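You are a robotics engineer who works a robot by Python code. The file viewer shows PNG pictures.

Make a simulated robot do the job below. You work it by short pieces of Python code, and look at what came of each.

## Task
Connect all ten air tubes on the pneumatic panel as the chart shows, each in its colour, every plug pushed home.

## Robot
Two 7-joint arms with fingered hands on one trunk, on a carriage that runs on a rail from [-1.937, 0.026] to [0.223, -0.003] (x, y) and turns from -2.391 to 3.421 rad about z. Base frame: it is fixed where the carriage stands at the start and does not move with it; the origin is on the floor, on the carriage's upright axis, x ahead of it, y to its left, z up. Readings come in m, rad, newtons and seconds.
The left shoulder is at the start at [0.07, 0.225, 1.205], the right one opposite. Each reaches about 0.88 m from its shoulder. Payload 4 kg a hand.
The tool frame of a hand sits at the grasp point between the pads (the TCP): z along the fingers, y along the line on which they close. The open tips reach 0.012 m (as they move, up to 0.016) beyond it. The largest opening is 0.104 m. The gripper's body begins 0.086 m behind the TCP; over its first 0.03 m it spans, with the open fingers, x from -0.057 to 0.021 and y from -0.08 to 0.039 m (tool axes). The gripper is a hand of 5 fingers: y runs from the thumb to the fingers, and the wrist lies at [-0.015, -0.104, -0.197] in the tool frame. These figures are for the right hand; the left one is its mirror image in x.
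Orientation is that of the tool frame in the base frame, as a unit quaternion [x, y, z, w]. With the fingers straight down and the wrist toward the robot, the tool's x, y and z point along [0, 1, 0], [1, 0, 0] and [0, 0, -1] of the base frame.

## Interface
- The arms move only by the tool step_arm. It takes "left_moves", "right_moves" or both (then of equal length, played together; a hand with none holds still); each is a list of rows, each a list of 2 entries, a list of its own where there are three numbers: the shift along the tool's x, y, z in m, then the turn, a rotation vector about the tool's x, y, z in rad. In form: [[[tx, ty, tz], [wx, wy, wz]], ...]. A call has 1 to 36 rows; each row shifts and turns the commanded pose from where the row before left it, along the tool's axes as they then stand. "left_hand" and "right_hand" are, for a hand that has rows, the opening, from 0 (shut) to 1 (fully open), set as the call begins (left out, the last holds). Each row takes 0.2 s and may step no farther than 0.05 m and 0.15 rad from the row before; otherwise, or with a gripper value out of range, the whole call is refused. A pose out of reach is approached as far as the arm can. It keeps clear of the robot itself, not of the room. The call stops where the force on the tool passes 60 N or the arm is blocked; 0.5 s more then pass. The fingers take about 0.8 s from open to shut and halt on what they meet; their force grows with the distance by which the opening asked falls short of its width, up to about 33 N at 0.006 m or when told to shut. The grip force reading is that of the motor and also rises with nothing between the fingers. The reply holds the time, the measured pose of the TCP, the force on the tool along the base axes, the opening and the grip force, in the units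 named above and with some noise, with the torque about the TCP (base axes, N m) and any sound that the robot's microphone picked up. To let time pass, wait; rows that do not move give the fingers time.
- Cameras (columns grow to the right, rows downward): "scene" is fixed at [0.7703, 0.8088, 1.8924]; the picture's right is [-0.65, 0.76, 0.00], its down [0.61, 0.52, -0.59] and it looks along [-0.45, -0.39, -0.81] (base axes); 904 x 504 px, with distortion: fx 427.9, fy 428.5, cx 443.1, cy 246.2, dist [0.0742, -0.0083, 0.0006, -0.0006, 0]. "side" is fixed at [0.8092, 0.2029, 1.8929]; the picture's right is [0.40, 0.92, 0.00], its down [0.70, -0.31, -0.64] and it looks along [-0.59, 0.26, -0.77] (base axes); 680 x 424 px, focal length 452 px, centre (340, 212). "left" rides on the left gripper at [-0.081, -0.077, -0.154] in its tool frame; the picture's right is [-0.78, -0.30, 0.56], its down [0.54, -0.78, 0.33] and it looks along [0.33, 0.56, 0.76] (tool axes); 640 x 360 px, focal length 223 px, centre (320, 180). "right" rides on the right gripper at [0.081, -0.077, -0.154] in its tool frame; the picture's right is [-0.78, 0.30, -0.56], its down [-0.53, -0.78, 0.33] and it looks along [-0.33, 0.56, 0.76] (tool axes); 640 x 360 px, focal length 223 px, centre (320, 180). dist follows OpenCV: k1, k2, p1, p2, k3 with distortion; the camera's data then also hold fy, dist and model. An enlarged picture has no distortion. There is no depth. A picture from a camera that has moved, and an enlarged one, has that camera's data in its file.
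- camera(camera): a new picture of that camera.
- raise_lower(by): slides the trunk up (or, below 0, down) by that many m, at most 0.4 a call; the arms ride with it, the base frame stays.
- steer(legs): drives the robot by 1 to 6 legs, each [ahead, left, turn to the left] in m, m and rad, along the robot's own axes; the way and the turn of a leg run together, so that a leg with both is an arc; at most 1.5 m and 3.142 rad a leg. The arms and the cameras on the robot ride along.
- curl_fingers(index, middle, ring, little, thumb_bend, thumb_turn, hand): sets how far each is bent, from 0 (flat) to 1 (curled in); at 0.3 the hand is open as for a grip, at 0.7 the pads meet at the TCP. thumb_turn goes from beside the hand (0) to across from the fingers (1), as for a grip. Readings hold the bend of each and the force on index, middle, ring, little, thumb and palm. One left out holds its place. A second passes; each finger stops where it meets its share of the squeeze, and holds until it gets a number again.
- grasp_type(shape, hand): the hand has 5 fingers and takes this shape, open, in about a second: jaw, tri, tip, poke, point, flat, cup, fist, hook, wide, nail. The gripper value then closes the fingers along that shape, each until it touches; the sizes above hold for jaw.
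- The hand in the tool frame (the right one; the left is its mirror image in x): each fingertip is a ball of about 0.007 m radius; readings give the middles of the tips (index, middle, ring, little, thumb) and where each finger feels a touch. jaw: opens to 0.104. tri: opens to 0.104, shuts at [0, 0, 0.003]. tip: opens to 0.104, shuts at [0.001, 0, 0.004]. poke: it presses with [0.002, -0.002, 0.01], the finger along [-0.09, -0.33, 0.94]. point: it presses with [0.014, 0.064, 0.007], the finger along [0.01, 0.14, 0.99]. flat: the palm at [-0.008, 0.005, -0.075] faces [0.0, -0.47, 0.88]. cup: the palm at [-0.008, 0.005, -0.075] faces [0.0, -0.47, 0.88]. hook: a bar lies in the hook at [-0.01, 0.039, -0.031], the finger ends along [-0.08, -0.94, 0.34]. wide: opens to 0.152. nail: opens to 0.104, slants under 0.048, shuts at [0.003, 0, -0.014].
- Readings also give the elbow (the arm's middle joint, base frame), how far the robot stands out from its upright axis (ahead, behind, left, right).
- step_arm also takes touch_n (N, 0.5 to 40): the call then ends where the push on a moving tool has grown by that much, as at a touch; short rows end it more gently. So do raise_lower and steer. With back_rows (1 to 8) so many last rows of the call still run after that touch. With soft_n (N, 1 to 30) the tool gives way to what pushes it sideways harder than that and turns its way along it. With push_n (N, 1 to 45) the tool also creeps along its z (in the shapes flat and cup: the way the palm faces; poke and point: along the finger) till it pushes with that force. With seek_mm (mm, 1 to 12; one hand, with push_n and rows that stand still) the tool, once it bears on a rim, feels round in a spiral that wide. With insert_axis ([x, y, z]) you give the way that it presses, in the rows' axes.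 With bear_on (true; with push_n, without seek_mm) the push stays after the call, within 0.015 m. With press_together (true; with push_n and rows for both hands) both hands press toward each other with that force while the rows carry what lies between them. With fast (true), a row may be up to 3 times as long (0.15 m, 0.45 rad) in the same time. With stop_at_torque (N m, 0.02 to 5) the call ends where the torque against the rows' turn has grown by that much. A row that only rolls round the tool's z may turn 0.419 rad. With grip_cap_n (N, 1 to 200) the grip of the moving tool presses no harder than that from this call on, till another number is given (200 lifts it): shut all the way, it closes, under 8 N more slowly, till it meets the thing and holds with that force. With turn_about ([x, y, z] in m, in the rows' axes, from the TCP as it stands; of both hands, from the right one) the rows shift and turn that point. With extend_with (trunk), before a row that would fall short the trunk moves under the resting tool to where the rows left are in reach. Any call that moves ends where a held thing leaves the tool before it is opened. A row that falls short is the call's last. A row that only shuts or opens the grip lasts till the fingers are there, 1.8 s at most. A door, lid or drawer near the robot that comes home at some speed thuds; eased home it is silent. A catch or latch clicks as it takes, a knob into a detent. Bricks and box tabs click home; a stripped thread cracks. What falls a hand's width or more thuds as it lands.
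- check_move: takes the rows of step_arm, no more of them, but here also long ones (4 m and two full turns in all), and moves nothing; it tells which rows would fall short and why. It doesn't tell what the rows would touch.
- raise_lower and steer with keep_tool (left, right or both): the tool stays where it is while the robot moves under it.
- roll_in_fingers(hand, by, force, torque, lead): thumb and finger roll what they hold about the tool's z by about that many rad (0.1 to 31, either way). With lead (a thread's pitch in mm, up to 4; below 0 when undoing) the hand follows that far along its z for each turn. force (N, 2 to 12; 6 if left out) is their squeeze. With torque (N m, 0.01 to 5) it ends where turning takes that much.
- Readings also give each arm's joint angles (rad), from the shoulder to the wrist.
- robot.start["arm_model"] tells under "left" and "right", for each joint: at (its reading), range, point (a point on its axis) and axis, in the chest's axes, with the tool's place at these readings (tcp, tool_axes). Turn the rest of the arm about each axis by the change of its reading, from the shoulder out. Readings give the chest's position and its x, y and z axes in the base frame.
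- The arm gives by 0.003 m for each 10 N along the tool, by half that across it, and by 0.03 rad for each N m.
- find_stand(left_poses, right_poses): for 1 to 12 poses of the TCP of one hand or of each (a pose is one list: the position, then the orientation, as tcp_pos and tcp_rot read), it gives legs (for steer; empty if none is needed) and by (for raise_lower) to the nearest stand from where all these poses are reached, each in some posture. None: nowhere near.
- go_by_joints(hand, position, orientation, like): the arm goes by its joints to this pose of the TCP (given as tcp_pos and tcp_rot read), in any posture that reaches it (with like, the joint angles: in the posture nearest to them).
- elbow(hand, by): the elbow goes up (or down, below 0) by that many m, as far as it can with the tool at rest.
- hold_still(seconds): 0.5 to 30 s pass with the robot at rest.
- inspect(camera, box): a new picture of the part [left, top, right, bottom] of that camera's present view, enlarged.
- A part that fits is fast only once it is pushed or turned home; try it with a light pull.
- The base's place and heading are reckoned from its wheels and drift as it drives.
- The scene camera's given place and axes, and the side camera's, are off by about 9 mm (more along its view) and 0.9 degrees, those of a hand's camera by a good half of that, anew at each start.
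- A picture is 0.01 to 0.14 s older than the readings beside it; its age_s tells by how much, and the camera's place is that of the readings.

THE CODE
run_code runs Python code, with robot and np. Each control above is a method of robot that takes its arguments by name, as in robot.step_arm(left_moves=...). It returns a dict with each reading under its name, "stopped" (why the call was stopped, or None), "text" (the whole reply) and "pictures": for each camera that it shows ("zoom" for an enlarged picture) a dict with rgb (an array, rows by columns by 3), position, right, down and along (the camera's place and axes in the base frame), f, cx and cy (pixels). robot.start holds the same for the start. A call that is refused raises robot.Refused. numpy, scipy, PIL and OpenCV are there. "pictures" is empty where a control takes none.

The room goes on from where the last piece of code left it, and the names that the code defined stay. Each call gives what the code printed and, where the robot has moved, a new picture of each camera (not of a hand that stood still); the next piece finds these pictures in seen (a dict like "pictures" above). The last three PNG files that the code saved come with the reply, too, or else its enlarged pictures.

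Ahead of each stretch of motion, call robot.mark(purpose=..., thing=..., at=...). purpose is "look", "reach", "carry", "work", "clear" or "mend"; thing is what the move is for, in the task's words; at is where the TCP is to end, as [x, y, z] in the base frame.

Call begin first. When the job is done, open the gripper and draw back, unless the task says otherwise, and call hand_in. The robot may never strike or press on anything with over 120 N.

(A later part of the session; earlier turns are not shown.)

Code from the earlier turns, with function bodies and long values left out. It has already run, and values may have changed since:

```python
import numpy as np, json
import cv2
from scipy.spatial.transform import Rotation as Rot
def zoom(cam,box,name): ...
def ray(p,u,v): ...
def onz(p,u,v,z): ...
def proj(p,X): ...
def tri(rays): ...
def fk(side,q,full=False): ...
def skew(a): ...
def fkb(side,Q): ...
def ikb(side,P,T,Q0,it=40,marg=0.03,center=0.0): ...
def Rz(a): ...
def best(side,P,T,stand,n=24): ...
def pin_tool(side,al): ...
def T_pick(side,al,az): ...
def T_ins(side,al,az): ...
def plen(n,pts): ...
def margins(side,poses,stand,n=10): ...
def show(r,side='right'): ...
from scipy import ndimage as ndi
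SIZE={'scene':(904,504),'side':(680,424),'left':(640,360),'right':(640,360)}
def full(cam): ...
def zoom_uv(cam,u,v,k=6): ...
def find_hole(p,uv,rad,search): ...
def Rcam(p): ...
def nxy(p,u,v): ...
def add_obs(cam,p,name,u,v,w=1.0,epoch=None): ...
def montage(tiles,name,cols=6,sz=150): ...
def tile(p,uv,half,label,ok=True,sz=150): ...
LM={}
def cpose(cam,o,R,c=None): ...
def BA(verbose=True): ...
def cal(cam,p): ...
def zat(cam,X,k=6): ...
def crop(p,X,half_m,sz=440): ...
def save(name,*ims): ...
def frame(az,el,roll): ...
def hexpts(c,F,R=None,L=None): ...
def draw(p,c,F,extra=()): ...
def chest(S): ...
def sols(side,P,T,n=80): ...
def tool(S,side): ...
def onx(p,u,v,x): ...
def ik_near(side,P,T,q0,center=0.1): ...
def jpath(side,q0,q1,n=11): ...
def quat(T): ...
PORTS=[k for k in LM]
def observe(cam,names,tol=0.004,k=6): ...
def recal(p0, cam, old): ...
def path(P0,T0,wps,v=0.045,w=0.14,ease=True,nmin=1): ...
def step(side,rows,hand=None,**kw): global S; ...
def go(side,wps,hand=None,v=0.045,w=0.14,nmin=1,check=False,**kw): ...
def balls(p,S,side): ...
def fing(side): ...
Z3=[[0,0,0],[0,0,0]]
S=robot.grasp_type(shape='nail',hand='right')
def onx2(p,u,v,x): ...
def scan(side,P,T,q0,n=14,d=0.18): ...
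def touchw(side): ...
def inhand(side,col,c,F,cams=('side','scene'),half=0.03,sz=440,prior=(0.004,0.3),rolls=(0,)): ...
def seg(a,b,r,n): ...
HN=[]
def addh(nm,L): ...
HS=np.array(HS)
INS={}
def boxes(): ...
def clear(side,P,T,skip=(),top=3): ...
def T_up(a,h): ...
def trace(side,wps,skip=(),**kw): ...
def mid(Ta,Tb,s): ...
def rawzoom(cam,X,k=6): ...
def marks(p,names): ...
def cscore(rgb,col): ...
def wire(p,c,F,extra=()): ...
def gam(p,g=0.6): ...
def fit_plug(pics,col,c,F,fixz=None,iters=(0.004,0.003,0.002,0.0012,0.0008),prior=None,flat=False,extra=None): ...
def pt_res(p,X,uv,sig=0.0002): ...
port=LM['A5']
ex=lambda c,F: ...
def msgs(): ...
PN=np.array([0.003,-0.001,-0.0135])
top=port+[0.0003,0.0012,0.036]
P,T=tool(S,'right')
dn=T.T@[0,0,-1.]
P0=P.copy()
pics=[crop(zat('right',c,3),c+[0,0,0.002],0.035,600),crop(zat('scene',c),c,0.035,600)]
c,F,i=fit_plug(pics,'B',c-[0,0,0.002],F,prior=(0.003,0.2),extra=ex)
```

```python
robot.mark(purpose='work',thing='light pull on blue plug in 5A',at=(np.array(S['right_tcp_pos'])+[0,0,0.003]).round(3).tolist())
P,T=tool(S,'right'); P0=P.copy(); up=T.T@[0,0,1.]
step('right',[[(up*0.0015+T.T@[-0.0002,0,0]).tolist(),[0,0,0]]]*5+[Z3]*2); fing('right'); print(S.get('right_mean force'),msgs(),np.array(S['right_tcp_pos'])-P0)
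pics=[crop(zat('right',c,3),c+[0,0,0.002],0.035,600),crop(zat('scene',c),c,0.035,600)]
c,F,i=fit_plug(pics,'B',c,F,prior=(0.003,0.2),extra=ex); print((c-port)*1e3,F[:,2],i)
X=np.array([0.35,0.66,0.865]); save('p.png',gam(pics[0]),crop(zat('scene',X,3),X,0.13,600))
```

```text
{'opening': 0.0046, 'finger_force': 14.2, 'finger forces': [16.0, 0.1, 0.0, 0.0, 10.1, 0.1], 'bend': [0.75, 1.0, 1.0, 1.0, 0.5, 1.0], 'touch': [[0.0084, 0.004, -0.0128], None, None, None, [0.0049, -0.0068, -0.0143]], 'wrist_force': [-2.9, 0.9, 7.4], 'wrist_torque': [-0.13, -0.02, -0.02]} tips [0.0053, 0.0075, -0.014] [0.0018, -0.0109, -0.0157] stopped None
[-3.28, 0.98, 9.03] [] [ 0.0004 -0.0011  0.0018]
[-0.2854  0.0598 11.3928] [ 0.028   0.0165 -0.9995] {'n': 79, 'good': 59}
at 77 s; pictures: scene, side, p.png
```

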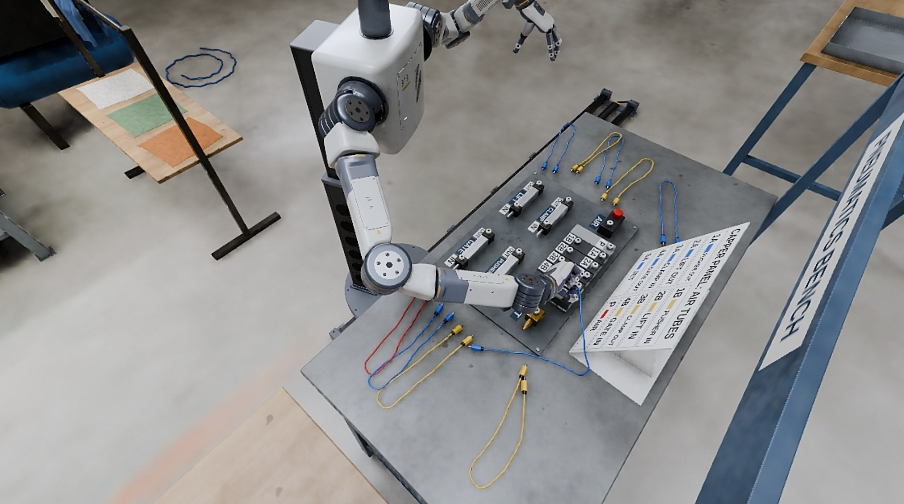

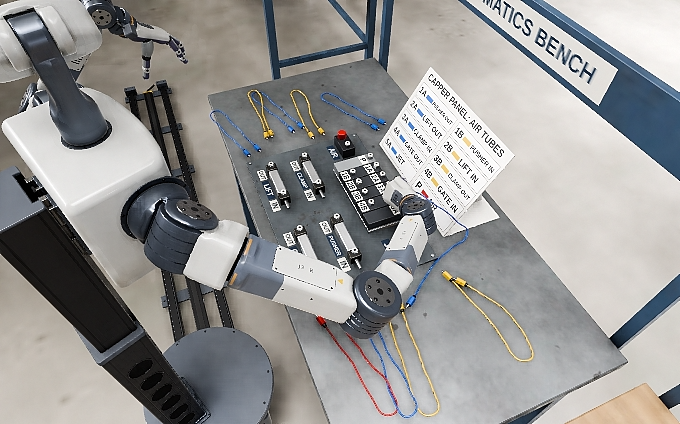

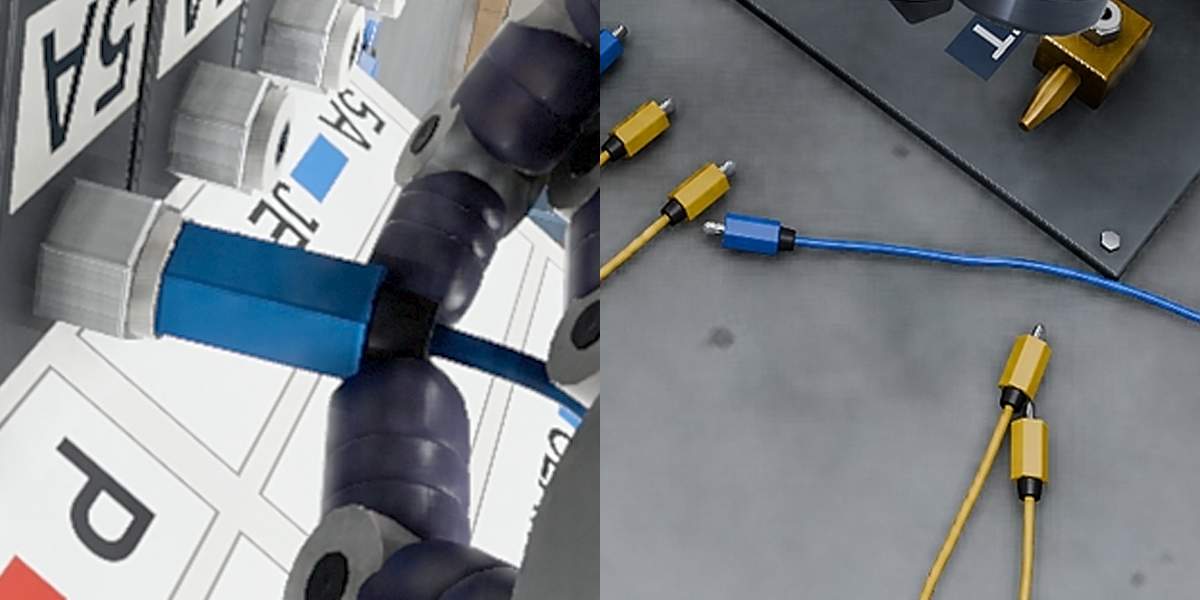

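```python
P,T=tool(S,'right'); P0=P.copy(); up=T.T@[0,0,1.]
step('right',[[(up*0.002+T.T@[-0.0004,0,0]).tolist(),[0,0,0]]]*4+[Z3]*2); fing('right'); print(S.get('right_mean force'),msgs(),np.array(S['right_tcp_pos'])-P0)
pics=[crop(zat('right',c,3),c+[0,0,0.002],0.035,440),crop(zat('scene',c),c,0.035,440)]
c,F,i=fit_plug(pics,'B',c,F,prior=(0.003,0.2),extra=ex); print((c-port)*1e3,F[:,2],i); INS['A5']='B'
ZP=0.865
def topview(cam,x0,x1,y0,y1,z=ZP,res=0.0005,k=None):
    # orthographic picture of the plane z, x to the right, y up
    f=cal(cam,full(cam)); uv=proj(f,np.array([[x,y,z] for x in(x0,x1) for y in(y0,y1)])); W,H=SIZE[cam]
    box=[int(np.clip(uv[:,0].min()-2,0,W-20)),int(np.clip(uv[:,1].min()-2,0,H-20)),int(np.clip(uv[:,0].max()+2,20,W)),int(np.clip(uv[:,1].max()+2,20,H))]
    p=cal(cam,robot.inspect(camera=cam,box=box)['pictures']['zoom'])
    xs=np.arange(x0,x1,res); ys=np.arange(y1,y0,-res); G=np.stack(list(np.meshgrid(xs,ys))+[np.full((len(ys),len(xs)),z)],-1); m=proj(p,G).astype(np.float32)-0.5
    return cv2.remap(np.ascontiguousarray(p['rgb']),m[...,0],m[...,1],cv2.INTER_LINEAR),xs,ys
def find_plugs(cam,x0,x1,y0,y1,z=ZP):
    im,xs,ys=topview(cam,x0,x1,y0,y1,z); out=[]
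    for col in 'BYR':
        m=(cscore(im,col)>0.5).astype(np.uint8); m=cv2.morphologyEx(m,cv2.MORPH_CLOSE,np.ones((3,3),np.uint8)); m=cv2.morphologyEx(m,cv2.MORPH_OPEN,cv2.getStructuringElement(cv2.MORPH_ELLIPSE,(19,19))); lab,n=ndi.label(m)
        for k in range(1,n+1):
            yy,xx=np.nonzero(lab==k)
            if len(xx)<700: continue
            pts=np.c_[xs[xx],ys[yy]]; out.append((col,np.r_[pts.mean(0),z],len(xx)))
    return out,im,xs,ys
def grid(im,xs,ys,plugs=None):
    im=im.copy(); res=xs[1]-xs[0]; px=lambda x,y:(int((x-xs[0])/res),int((ys[0]-y)/res))
    for x in np.arange(np.ceil(xs[0]*20)/20,xs[-1],0.05): cv2.line(im,px(x,ys[-1]),px(x,ys[-1]+10*res),(0,255,255),1); cv2.putText(im,'%.2f'%x,px(x-15*res,ys[-1]+12*res),0,0.38,(0,255,255),1)
    for y in np.arange(np.ceil(ys[-1]*20)/20,ys[0],0.05): cv2.line(im,px(xs[0],y),px(xs[0]+10*res,y),(0,255,255),1); cv2.putText(im,'%.2f'%y,px(xs[0]+12*res,y-4*res),0,0.38,(0,255,255),1)
    for k,(c,F) in (plugs or {}).items():
        cv2.arrowedLine(im,px(*(c-F[:,2]*0.012)[:2]),px(*(c+F[:,2]*0.022)[:2]),(255,0,255),1); cv2.putText(im,k,px(c[0]+0.012,c[1]+0.01),0,0.4,(255,255,255),1)
    return im
def fit_flat(col,c,az,cams=('scene','side'),z=None,both=False):
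    z=ZP if z is None else z; c=np.array([c[0],c[1],z]); pics=[crop(zat(k,c,6 if k in('scene','side') else 3),c,0.035,350) for k in cams]; best=None
    for a in np.atleast_1d(az):
        o=fit_plug(pics,col,c,frame(a,0,0),fixz=z,flat=True,iters=(0.006,0.004,0.002,0.001))
        if best is None or o[2]['good']>best[2]['good']: best=o
    return best[0],best[1],best[2],pics
azof=lambda F:np.degrees(np.arctan2(F[1,2],F[0,2]))%360
found,im,xs,ys=find_plugs('scene',0.26,0.66,0.30,0.86)
for f in found: print(f)
save('p.png',grid(im,xs,ys))
```

```text
{'opening': 0.0028, 'finger_force': 13.9, 'finger forces': [14.5, 0.0, 0.1, 0.0, 9.6, 0.1], 'bend': [0.75, 1.0, 1.0, 1.0, 0.5, 1.0], 'touch': [[0.0106, 0.0037, -0.0087], None, None, None, [0.0062, -0.0066, -0.0135]], 'wrist_force': [-3.6, 2.6, 2.0], 'wrist_torque': [-0.07, 0.08, -0.03]} tips [0.008, 0.0075, -0.0131] [0.0038, -0.0114, -0.0159] stopped None
[-3.92, 2.08, 2.34] [] [-0.0016  0.0019  0.0031]
[-0.82   -0.5866 11.5761] [ 0.0438  0.0302 -0.9986] {'n': 82, 'good': 44}
('B', array([0.3679, 0.5931, 0.865 ]), 1777)
('B', array([0.3455, 0.485 , 0.865 ]), 1789)
('B', array([0.3451, 0.4486, 0.865 ]), 1794)
('Y', array([0.3656, 0.7299, 0.865 ]), 764)
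('Y', array([0.3385, 0.718 , 0.865 ]), 1607)
('Y', array([0.3662, 0.5633, 0.865 ]), 1747)
('Y', array([0.3598, 0.5238, 0.865 ]), 1807)
at 78 s; pictures: scene, right, side, p.png
```

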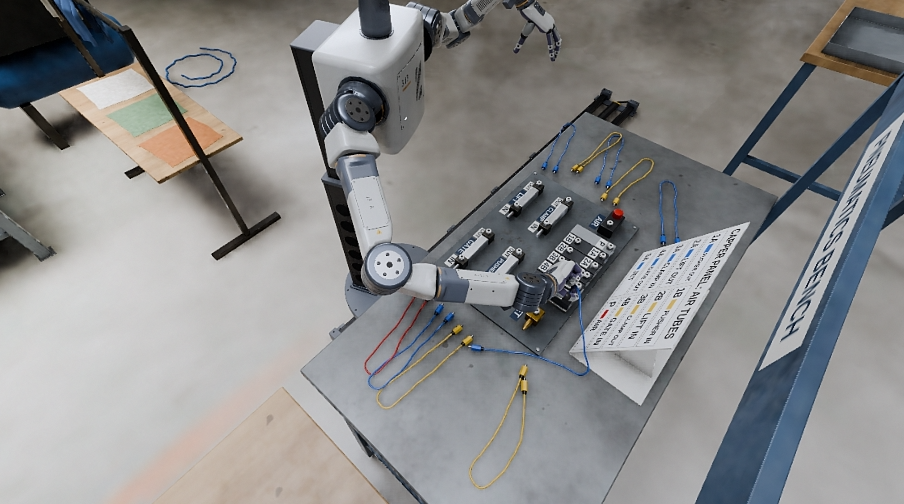

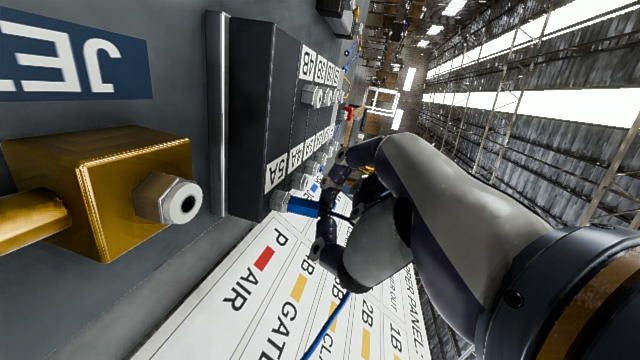

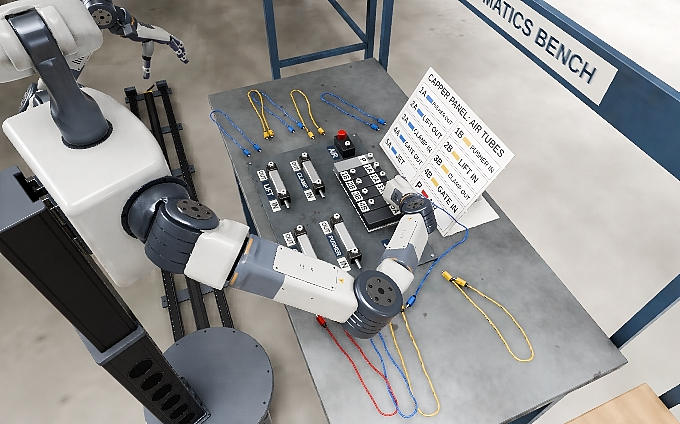

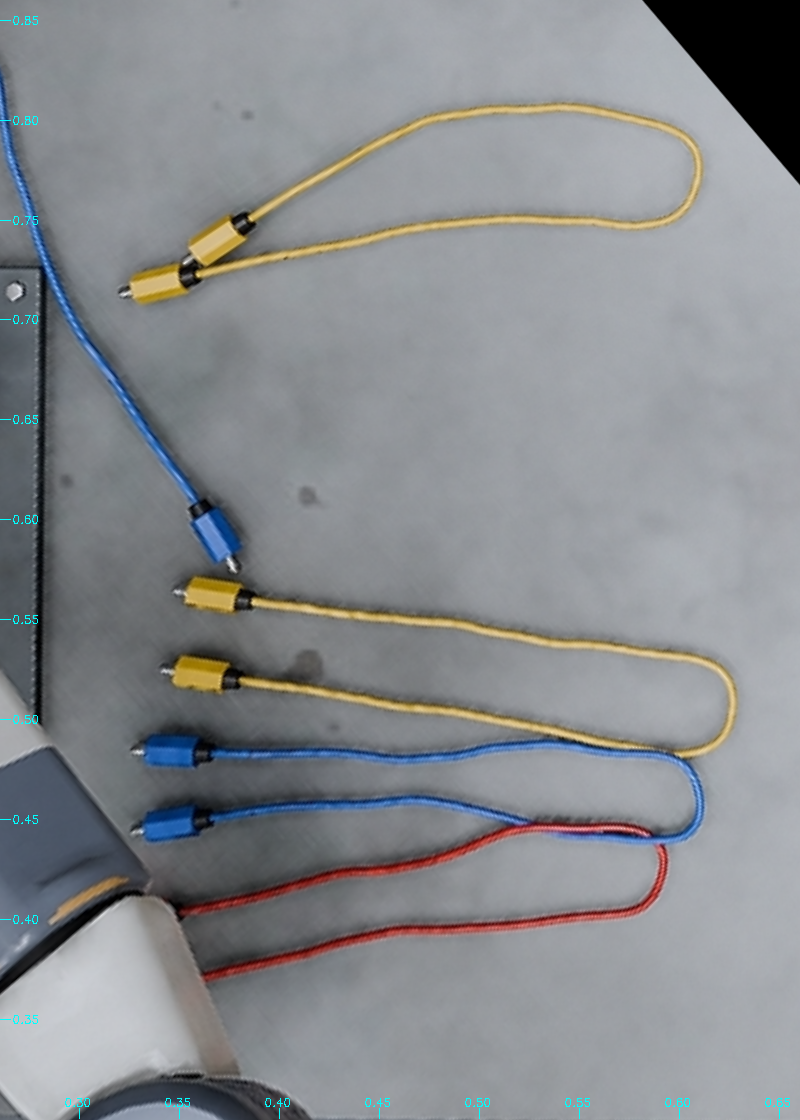

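```python
LOOSE={}
for k,(col,xy,az) in dict(B2a=('B',(0.367,0.593),300),Y1b=('Y',(0.366,0.563),172),Y1a=('Y',(0.36,0.524),171),B1b=('B',(0.3455,0.485),180),B1a=('B',(0.345,0.4486),189),Y2a=('Y',(0.3385,0.718),192),Y2b=('Y',(0.367,0.739),212)).items():
    c_,F_,i,_=fit_flat(col,xy,np.radians(az),cams=('scene',)); LOOSE[k]=(c_,F_); print(k,c_,round(azof(F_)),i)
def boxes():
    B=[('table',[-0.75,0.30,0.5],[0.70,1.0,0.8585]),('plate',[-0.285,0.345,0.8],[0.283,0.728,0.871])]
    B.append(('manifold',[-0.133,0.582,0.8],[0.135,0.717,0.911]))
    for a,b in(('LO','LI'),('CO','CI'),('GO','GI'),('PO','PI')):
        B.append(('cyl'+a[0],[LM[a][0]-0.014,LM[a][1]-0.016,0.8],[LM[b][0]+0.014,LM[a][1]+0.015,0.902])); B.append(('rod'+a[0],[LM[b][0],LM[b][1]-0.005,0.8],[LM[b][0]+0.045,LM[b][1]+0.005,0.892]))
    j=LM['JET']; B.append(('jet',[j[0]-0.016,j[1]-0.016,0.8],[j[0]+0.016,j[1]+0.016,0.901])); B.append(('nozzle',[j[0],j[1]-0.006,0.8],[j[0]+0.052,j[1]+0.006,0.892]))
    j=LM['AIR']; B.append(('air',[j[0]-0.065,j[1]-0.02,0.8],[j[0]+0.018,j[1]+0.02,0.907])); B.append(('BUTTON',[j[0]-0.058,j[1]-0.014,0.8],[j[0]-0.028,j[1]+0.014,0.928]))
    for k in PORTS:
        p=LM[k]; B.append((k+('*' if k in INS else ''),[p[0]-0.0075,p[1]-0.0075,0.8],[p[0]+0.0075,p[1]+0.0075,p[2]+(0.034 if k in INS else 0)]))
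    return B
def sgn(side): return np.array([1,1,1.]) if side=='right' else np.array([-1,1,1.])
def loose_clear(side,P,T,skip,gap=0.006):
    H=HS[:,:3].copy(); n=np.array(HN); H[n=='idx',1]+=gap; H[n=='thumb',1]-=gap; X=P+(H*sgn(side))@T.T; best=(99,'','')
    for k,(c,F) in LOOSE.items():
        if k in skip: continue
        for s,r in((-0.017,0.0045),(-0.008,0.008),(0,0.008),(0.008,0.008),(0.015,0.003),(0.0195,0.0025)):
            d=np.linalg.norm(X-(c+F[:,2]*s),axis=1)-r-HS[:,3]; i=np.argmin(d); best=min(best,(round(float(d[i])*1e3),HN[i],k))
    return best
PN=np.array([0.0025,-0.0005,-0.0143]); ZT=0.868
def pick_pose(side,c,az,al,yaw=0,back=0.004,zt=None):
    T=T_pick(side,al,az+yaw); X=np.array([c[0]-back*np.cos(az),c[1]-back*np.sin(az),ZT if zt is None else zt]); return X-T@(PN*sgn(side)),T
def stand(): return (S['chest position'][0],S['robot x, y, heading'][2],S['chest position'][2])
c,F=LOOSE['B2a']; az=np.radians(azof(F))
for al in (-50,-56,-62):
    Pp,Tp=pick_pose('right',c,az,np.radians(al)); print(al,clear('right',Pp,Tp,skip=('table',)),loose_clear('right',Pp,Tp,['B2a']),margins('right',[(Pp,Tp)],stand()))
    for h in (120,140,160,180,200):
        Ti=T_ins('right',np.radians(al),np.radians(h)); Pi=LM['JET']+[0,0,0.015]-Ti@PN; print('    ',h,clear('right',Pi,Ti,skip=('JET',)),margins('right',[(Pi,Ti)],stand()))
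```

```text
B2a [0.3681 0.5929 0.865 ] 303 {'n': 76, 'good': 17}
Y1b [0.3672 0.5629 0.865 ] 171 {'n': 67, 'good': 50}
Y1a [0.361  0.5232 0.865 ] 171 {'n': 65, 'good': 56}
B1b [0.3467 0.485  0.865 ] 178 {'n': 67, 'good': 44}
B1a [0.3464 0.4485 0.865 ] 190 {'n': 66, 'good': 42}
Y2a [0.3401 0.7185 0.865 ] 194 {'n': 67, 'good': 65}
Y2b [0.3691 0.7401 0.865 ] 214 {'n': 69, 'good': 57}
-50 [(2, 'cam', 'JET'), (6, 'cam', 'jet'), (18, 'cam', 'nozzle')] (8, 'thumb', 'Y1b') [-1.]
     120 [(13, 'ring', 'jet'), (16, 'ring', 'nozzle'), (17, 'thumb', 'jet')] [0.1562]
     140 [(13, 'lit', 'nozzle'), (14, 'ring', 'jet'), (15, 'ring', 'nozzle')] [0.3824]
     160 [(10, 'lit', 'nozzle'), (16, 'ring', 'jet'), (17, 'ring', 'nozzle')] [0.7651]
     180 [(11, 'lit', 'nozzle'), (15, 'ring', 'jet'), (17, 'thumb', 'jet')] [0.9354]
     200 [(13, 'ring', 'jet'), (15, 'lit', 'nozzle'), (17, 'thumb', 'jet')] [0.5859]
-56 [(13, 'cam', 'JET'), (20, 'cam', 'jet'), (30, 'thumb', 'plate')] (8, 'thumb', 'Y1b') [0.3167]
     120 [(10, 'ring', 'jet'), (12, 'ring', 'nozzle'), (17, 'mid', 'jet')] [0.2079]
     140 [(8, 'lit', 'nozzle'), (10, 'ring', 'jet'), (11, 'ring', 'nozzle')] [0.2567]
     160 [(4, 'lit', 'nozzle'), (13, 'ring', 'nozzle'), (13, 'ring', 'jet')] [0.7963]
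     180 [(6, 'lit', 'nozzle'), (12, 'ring', 'jet'), (15, 'ring', 'nozzle')] [0.9826]
     200 [(10, 'ring', 'jet'), (10, 'lit', 'nozzle'), (16, 'ring', 'nozzle')] [0.6006]
-62 [(26, 'cam', 'JET'), (33, 'thumb', 'plate'), (36, 'cam', 'jet')] (8, 'thumb', 'Y1b') [0.3562]
     120 [(7, 'ring', 'jet'), (9, 'ring', 'nozzle'), (15, 'mid', 'jet')] [0.2526]
     140 [(4, 'lit', 'nozzle'), (7, 'ring', 'jet'), (8, 'ring', 'nozzle')] [0.188]
     160 [(-1, 'lit', 'nozzle'), (10, 'ring', 'nozzle'), (10, 'ring', 'jet')] [0.2878]
     180 [(1, 'lit', 'nozzle'), (9, 'ring', 'jet'), (12, 'ring', 'nozzle')] [1.0353]
     200 [(6, 'lit', 'nozzle'), (6, 'ring', 'jet'), (12, 'ring', 'nozzle')] [0.6073]
at 78 s; pictures: 405_zoom.png, 407_zoom.png, 409_zoom.png
```

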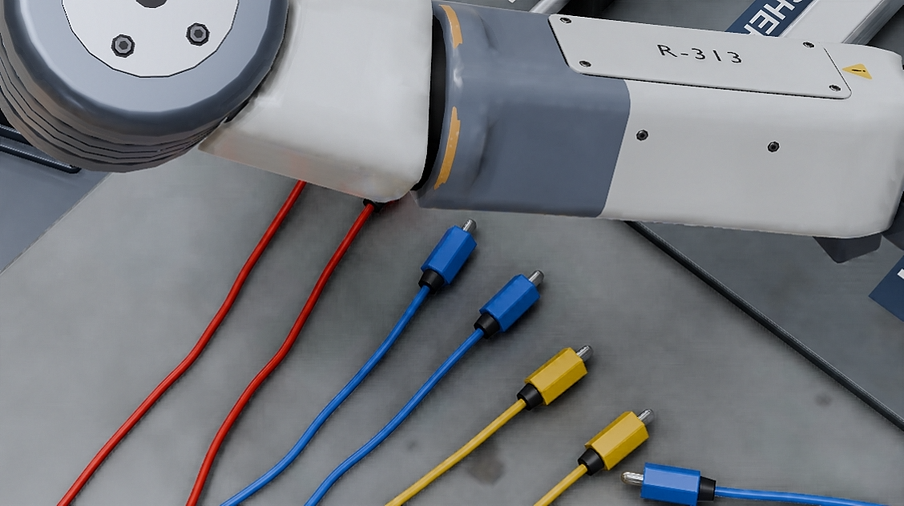

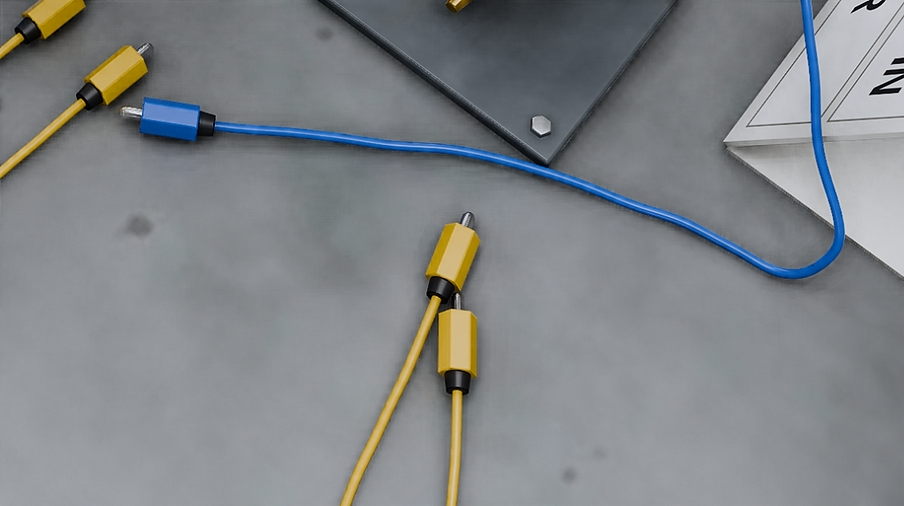

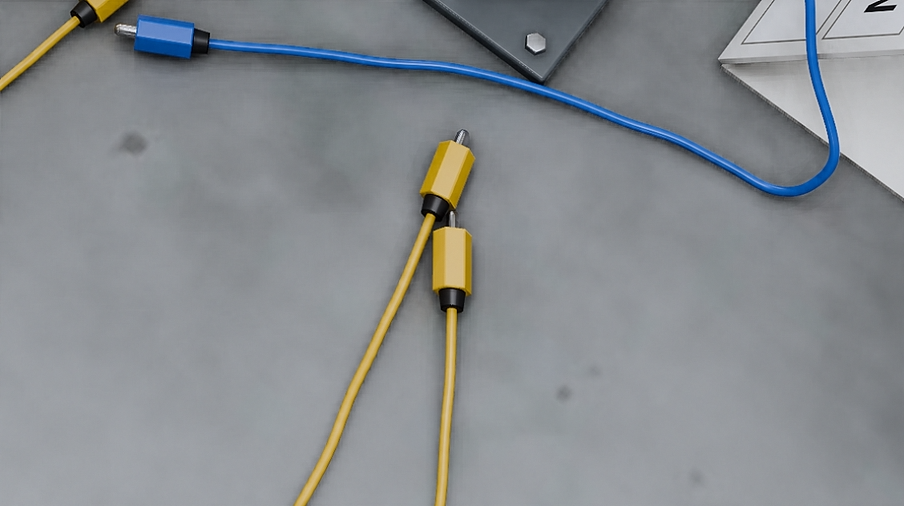

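```python
def go(side,wps,hand=None,v=0.045,w=0.14,nmin=1,check=False,settle=0,pre=0,**kw):
    P,T=tool(S,side); rows=[Z3]*pre+path(P,T,wps,v,w,nmin=nmin)+[Z3]*settle
    if check: return robot.check_move(**{side+'_moves':rows[:36]})['text'].split('\n')[:-1],len(rows)
    for i in range(0,len(rows),36):
        step(side,rows[i:i+36],hand,**kw)
        if S['stopped']: break
    P,T=tool(S,side); print('go',len(rows),'rows; stopped',S['stopped'],'err mm',np.round((P-wps[-1][0])*1e3,1),'deg',np.round(np.degrees(Rot.from_matrix(T@wps[-1][1].T).as_rotvec()),1),'F',S[side+'_wrist_force'],'open',S[side+'_opening'],'q',np.round(S[side+'_joint angles'],2),msgs())
    return S
def trace(side,wps,skip=(),**kw):
    P,T=tool(S,side); out=[]
    for sh,rv in path(P,T,wps,**kw):
        P=P+T@sh; T=T@Rot.from_rotvec(rv).as_matrix(); out.append(clear(side,P,T,skip,1)[0])
    print(' '.join('%d:%s/%s'%o for o in out)); return min(out)[0]
def Tdown(yaz):
    y=np.array([np.cos(yaz),np.sin(yaz),0]); z=np.array([0,0,-1.]); return np.stack([np.cross(y,z),y,z],1)
rad=np.radians
c,F=LOOSE['B2a']; az=rad(azof(F)); Pp,Tp=pick_pose('right',c,az,rad(-57))
P,T=tool(S,'right'); hv=np.r_[T[:2,2],0]; hv/=np.linalg.norm(hv)
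wps=[(P-hv*0.03+[0,0,0.02],T),(np.array([0.25,0.60,1.0]),Tdown(rad(125))@Rot.from_rotvec([0,-0.25,0]).as_matrix()),(Pp+[-0.005,0,0.075],mid(Tdown(rad(60)),Tp,0.8)),(Pp+[0,0,0.045],Tp)]
trace('right',wps,skip=('A5*',)); print(go('right',wps,check=True,pre=2))
```

```text
51:thumb/manifold 60:thumb/manifold 67:thumb/JET 71:thumb/JET 76:thumb/JET 82:thumb/JET 88:thumb/JET 94:thumb/JET 98:idx/JET 100:idx/JET 100:idx/JET 99:idx/JET 99:idx/JET 100:idx/JET 103:idx/JET 107:idx/JET 110:idx/nozzle 111:idx/nozzle 113:idx/nozzle 113:thumb/plate 108:thumb/plate 102:idx/table 92:idx/table 81:idx/table 59:thumb/table 46:thumb/table
(['every row is in reach'], 28)
at 78 s; pictures: scene, side
```

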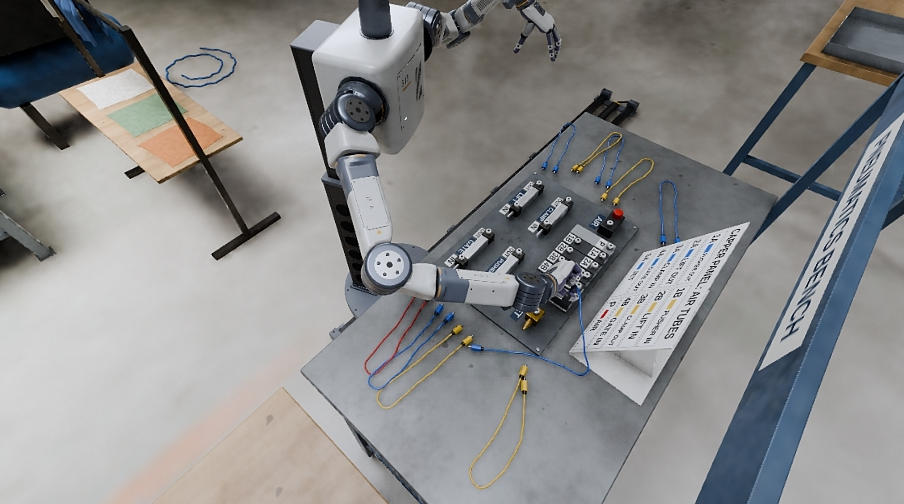

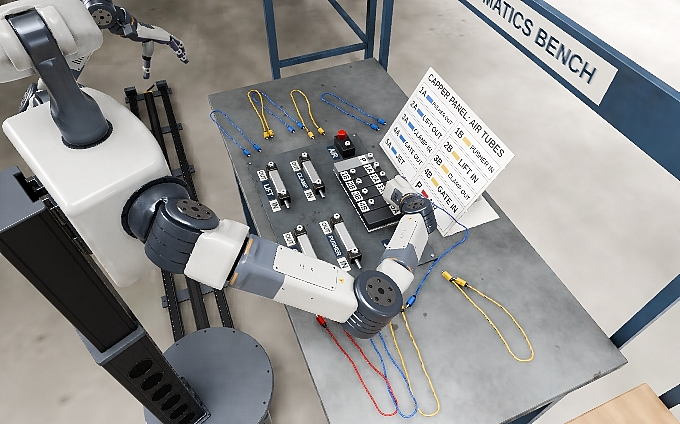

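```python
robot.mark(purpose='clear',thing='blue plug in 5A',at=wps[0][0].round(3).tolist())
step('right',[Z3]*2,hand=0.25)
robot.mark(purpose='reach',thing='blue air tube, plug for JET',at=Pp.round(3).tolist())
go('right',wps,settle=2); fing('right')
c,F,i,pics=fit_flat('B',c,az,cams=('right','scene','side')); print(c,azof(F),i)
save('p.png',*[wire(p,c,F) for p in pics])
```

```text
go 28 rows; stopped None err mm [ 2.9 -2.  -0.3] deg [ 0.2 -0.2  0. ] F [-0.4, -0.9, 0.9] open 0.0269 q [ 1.42  0.83 -2.06  1.44  1.16 -1.72  1.9 ] []
{'opening': 0.0269, 'finger_force': 0.1, 'finger forces': [0.0, 0.0, 0.1, 0.1, 0.0, 0.0], 'bend': [0.71, 0.93, 0.95, 0.96, 0.5, 1.0], 'touch': None, 'wrist_force': [-0.4, -0.9, 0.9], 'wrist_torque': [0.0, 0.01, -0.03]} tips [0.0017, 0.021, -0.0145] [0.0013, -0.0208, -0.0144] stopped None
[0.3682 0.5942 0.865 ] 301.1142094884332 {'n': 103, 'good': 52}
at 87 s; pictures: scene, right, side, p.png
```

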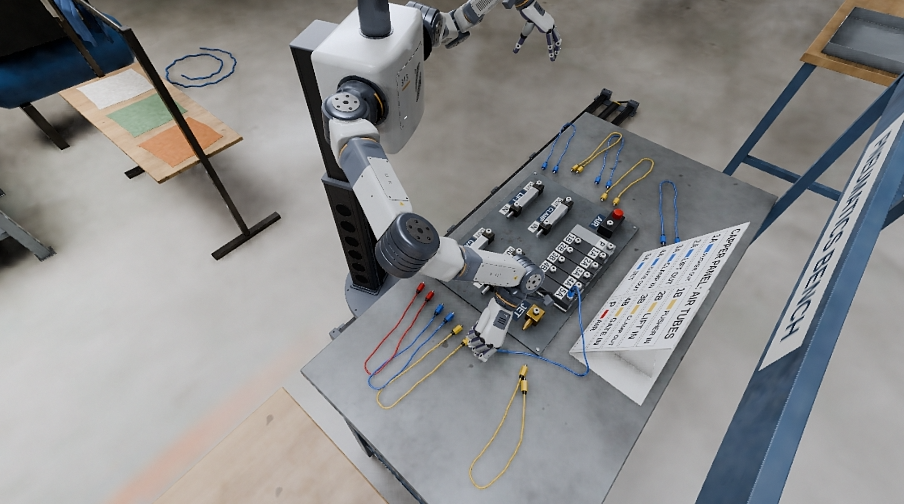

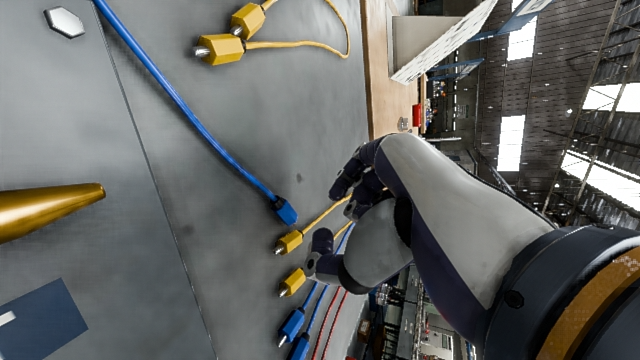

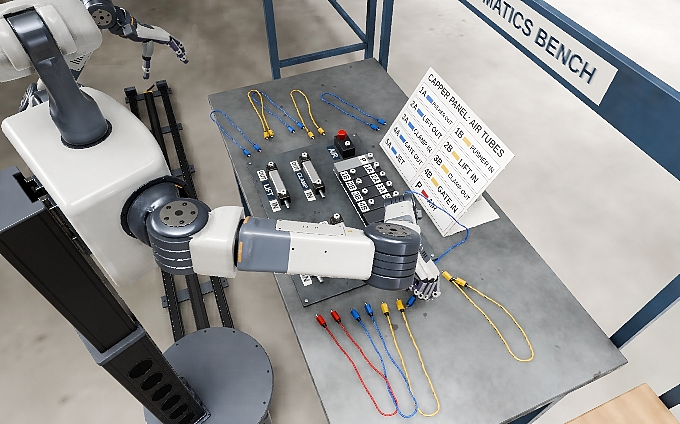

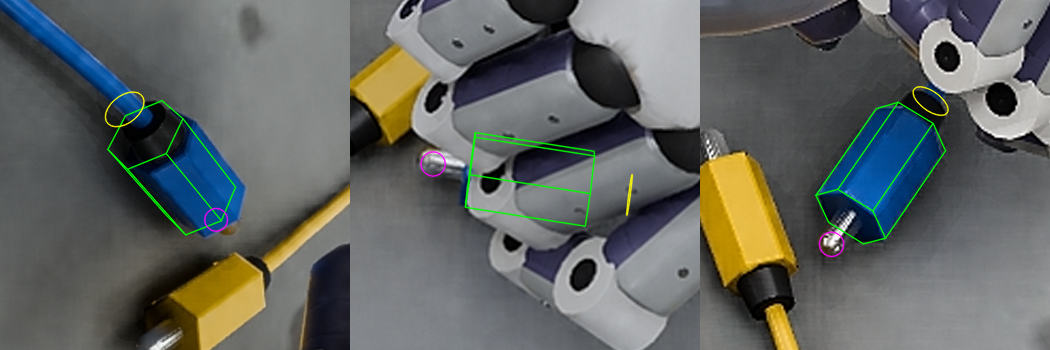

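```python
pics=[crop(zat('right',c,4),c,0.03,500),crop(zat('side',c),c,0.03,500)]
res=[fit_plug(pics,'B',c+[0,0,0.001],F@Rz(r),prior=(0.005,0.2)) for r in (0,0.26,-0.26,0.52)]
for c1_,F1_,i in res: print(c1_,F1_[:,2],np.degrees(np.arcsin(F1_[2,0])),i)
c,F,i=max(res,key=lambda r:r[2]['good'])
save('p.png',*[wire(p,c,F) for p in pics])
cy,Fy=LOOSE['Y1b']; pics=[crop(zat('right',cy,4),cy,0.03,500),crop(zat('side',cy),cy,0.03,500)]; o=fit_plug(pics,'Y',cy,Fy,flat=True); print(o[0],cy,o[2]); save('q.png',*[wire(p,cy,Fy) for p in pics])
```

```text
[0.369  0.5933 0.8672] [ 0.5226 -0.8515  0.043 ] -8.514803692754551 {'n': 126, 'good': 94}
[0.3691 0.5933 0.8675] [ 0.5378 -0.8372  0.0995] 2.6799579724938507 {'n': 125, 'good': 48}
[0.369  0.5933 0.8672] [ 0.5226 -0.8515  0.0431] -8.55341416119587 {'n': 126, 'good': 94}
[0.369  0.5933 0.8672] [ 0.5226 -0.8515  0.0431] 51.33336168003687 {'n': 126, 'good': 94}
[0.3679 0.5627 0.8665] [0.3672 0.5629 0.865 ] {'n': 129, 'good': 73}
at 87 s; pictures: p.png, q.png
```

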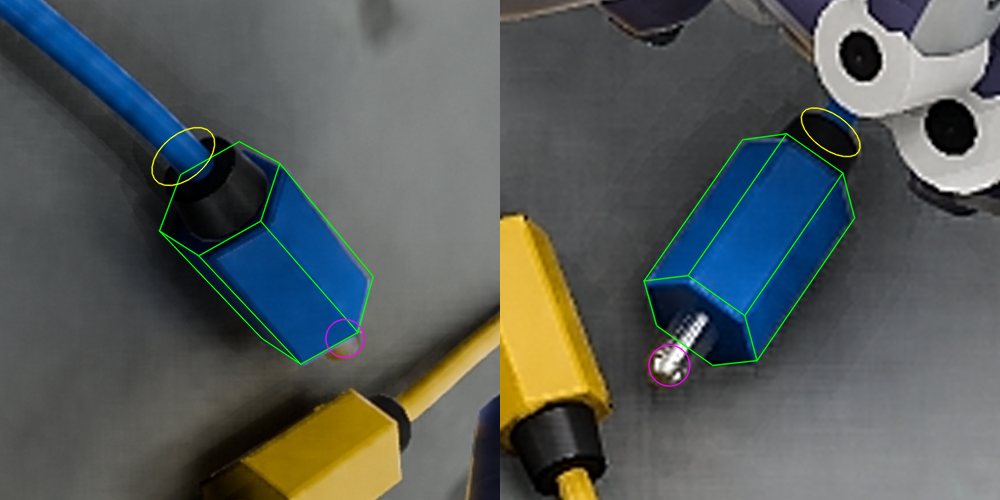

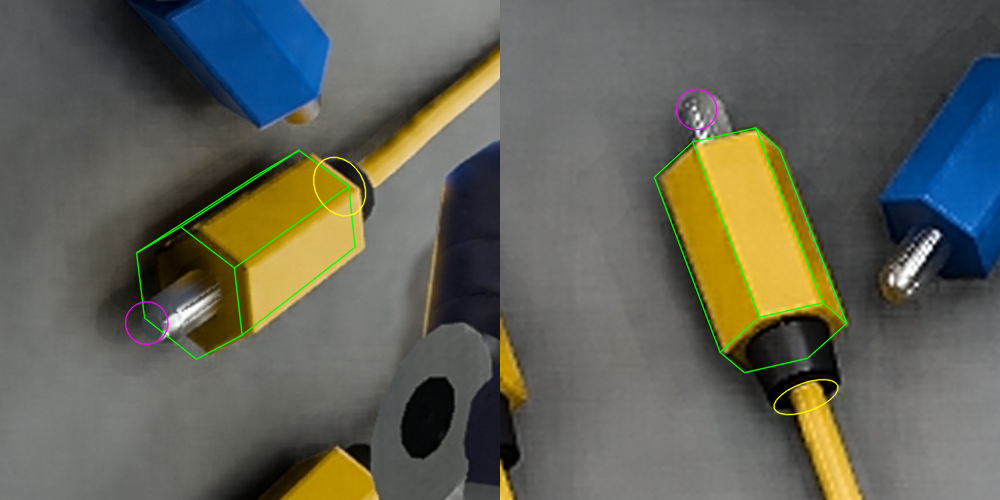

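```python
az=rad(azof(F)); Pp,Tp=pick_pose('right',c,az,rad(-57),back=0.004); dn=(Tp.T@[0,0,-1.])
print(clear('right',Pp,Tp,skip=('table',)))
go('right',[(Pp+[0,0,0.02],Tp),(Pp+[0,0,0.005],Tp)],v=0.014,settle=1)
step('right',[[(dn*0.002).tolist(),[0,0,0]]]*2+[Z3]*2,push_n=3,insert_axis=dn.tolist()); fing('right'); touchw('right')
step('right',[Z3]*7,hand=0.0,grip_cap_n=5,push_n=3,insert_axis=dn.tolist()); fing('right'); touchw('right')
robot.mark(purpose='carry',thing='blue plug to port JET',at=(LM['JET']+[0,0,0.015]).round(3).tolist())
P,T=tool(S,'right'); ct=T.T@(c-P); Ft=T.T@F
go('right',[(P+[0,0,0.025],T)],v=0.008); fing('right')
P,T=tool(S,'right'); c,F,pics=inhand('right','B',P+T@ct,T@Ft,rolls=(0,0.3,-0.3))
save('p.png',*[wire(p,c,F) for p in pics])
```

```text
[(17, 'cam', 'JET'), (23, 'cam', 'jet'), (31, 'thumb', 'plate')]
go 5 rows; stopped None err mm [ 1.7  0.9 -0.8] deg [ 0.1 -0.1 -0.2] F [-0.6, 0.3, 0.0] open 0.0269 q [ 1.35  0.76 -2.08  1.31  1.18 -1.65  1.91] []
{'opening': 0.0269, 'finger_force': 0.1, 'finger forces': [2.7, 0.1, 0.1, 0.0, 0.8, 0.0], 'bend': [0.71, 0.93, 0.95, 0.96, 0.5, 1.0], 'touch': [[0.0064, 0.0154, -0.0066], None, None, None, [0.0078, -0.0161, -0.0083]], 'wrist_force': [0.7, -0.2, 3.3], 'wrist_torque': [0.06, -0.01, -0.02]} tips [0.0017, 0.021, -0.0145] [0.0013, -0.0208, -0.0144] stopped None
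P [0.373  0.5891 0.8577] tips [0.386  0.608  0.8691 0.3505 0.5858 0.8689] touch [[0.3815, 0.6048, 0.8599], None, None, None, [0.3535, 0.5901, 0.8603]]
{'opening': 0.0114, 'finger_force': 4.3, 'finger forces': [7.6, 0.0, 0.1, 0.0, 4.6, 0.1], 'bend': [0.74, 0.98, 1.0, 1.0, 0.5, 1.0], 'touch': [[0.0038, 0.0075, -0.0095], None, None, None, [0.0017, -0.0076, -0.0156]], 'wrist_force': [-0.2, 0.4, 3.1], 'wrist_torque': [0.04, 0.01, 0.02]} tips [0.0026, 0.0128, -0.0147] [0.0033, -0.0138, -0.0164] stopped None
P [0.3734 0.5897 0.8578] tips [0.379  0.605  0.8688 0.3555 0.5924 0.8697] touch [[0.3754, 0.6007, 0.8638], None, None, None, [0.3617, 0.5941, 0.8699]]
go 5 rows; stopped None err mm [0.9 0.1 0.1] deg [-0.1  0.1 -0. ] F [-0.5, -0.3, 0.2] open 0.0105 q [ 1.39  0.79 -2.07  1.36  1.18 -1.69  1.91] []
{'opening': 0.0105, 'finger_force': 2.6, 'finger forces': [2.7, 0.0, 0.0, 0.0, 2.8, 0.0], 'bend': [0.74, 0.97, 0.99, 1.0, 0.5, 1.0], 'touch': [[0.0029, 0.0071, -0.0109], None, None, None, [0.0024, -0.0084, -0.0148]], 'wrist_force': [-0.5, -0.3, 0.2], 'wrist_torque': [0.0, 0.0, -0.01]} tips [0.0033, 0.0125, -0.0121] [0.0019, -0.0144, -0.0147] stopped None
plug [0.3696 0.5948 0.8907] axis [ 0.5543 -0.8288  0.0764] | tool [ 0.0014 -0.0013 -0.0102] [-0.8782  0.0416  0.4766] roll 20 53 / 78
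at 92 s; pictures: scene, right, side, p.png
```

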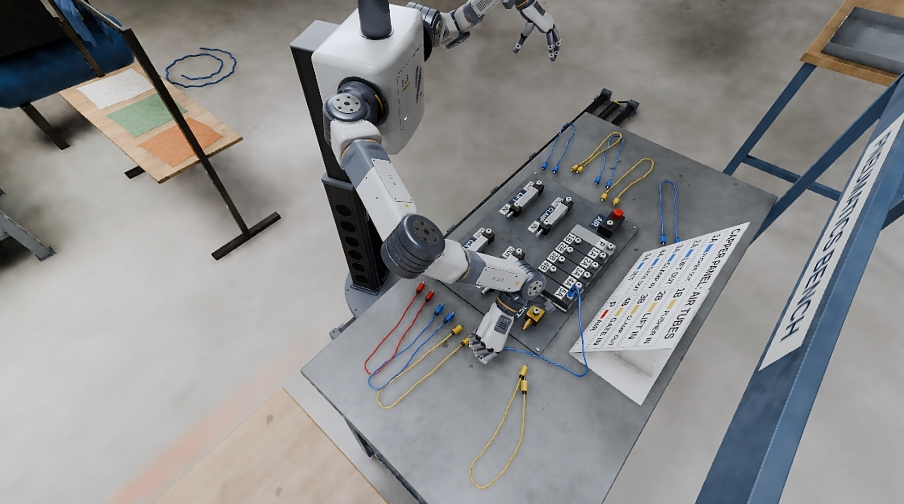

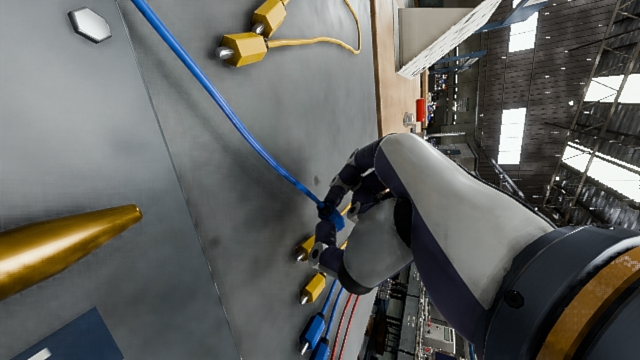

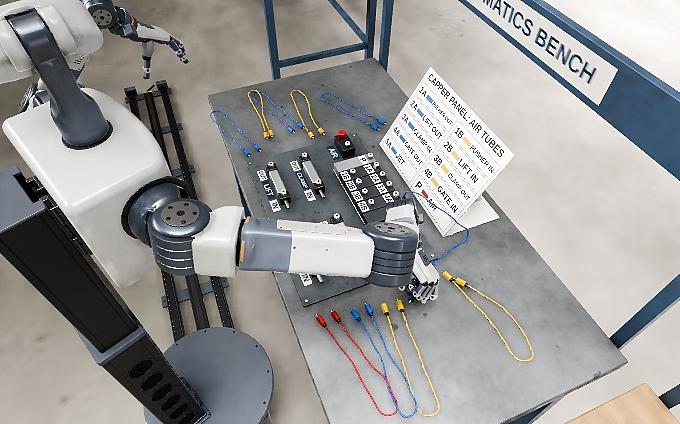

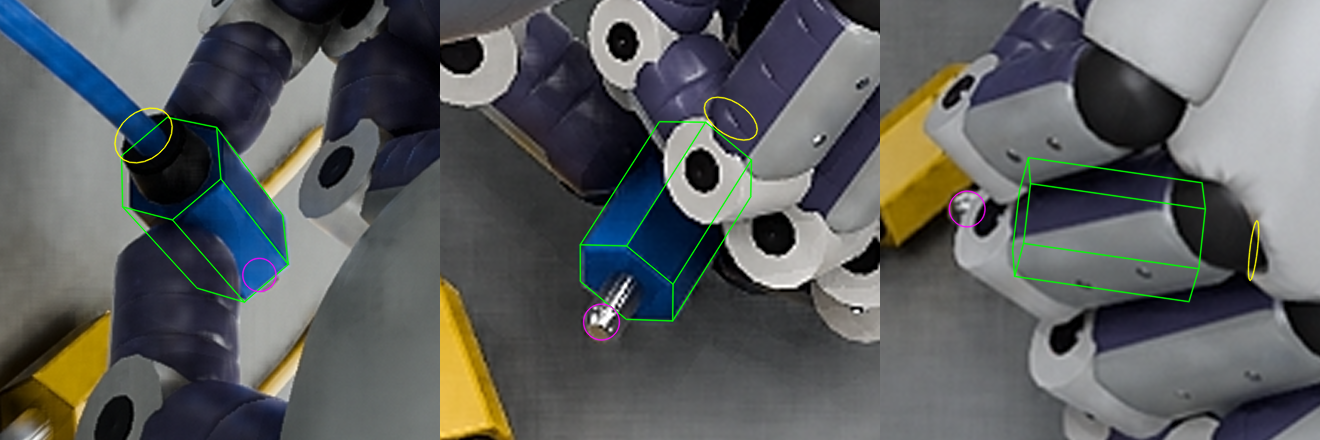

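```python
ct=T.T@(c-P); Ft=T.T@F
step('right',[Z3]*5,hand=0.0,grip_cap_n=14); fing('right'); print(msgs())
P,T=tool(S,'right'); c,F,pics=inhand('right','B',P+T@ct,T@Ft,rolls=(0,0.3,-0.3))
save('p.png',*[wire(p,c,F) for p in pics])
```

```text
{'opening': 0.0098, 'finger_force': 6.1, 'finger forces': [6.0, 0.1, 0.0, 0.0, 5.5, 0.0], 'bend': [0.74, 1.0, 1.0, 1.0, 0.5, 1.0], 'touch': [[0.0033, 0.006, -0.0119], None, None, None, [0.0014, -0.008, -0.0167]], 'wrist_force': [-0.1, -0.1, -0.1], 'wrist_torque': [-0.03, -0.01, -0.03]} tips [0.0046, 0.0106, -0.0124] [0.0022, -0.014, -0.0166] stopped None
[]
plug [0.3692 0.5948 0.8915] axis [ 0.5305 -0.8471  0.0305] | tool [ 0.0011 -0.0017 -0.0113] [-0.856   0.0115  0.5168] roll 23 54 / 79
at 93 s; pictures: scene, side, p.png
```

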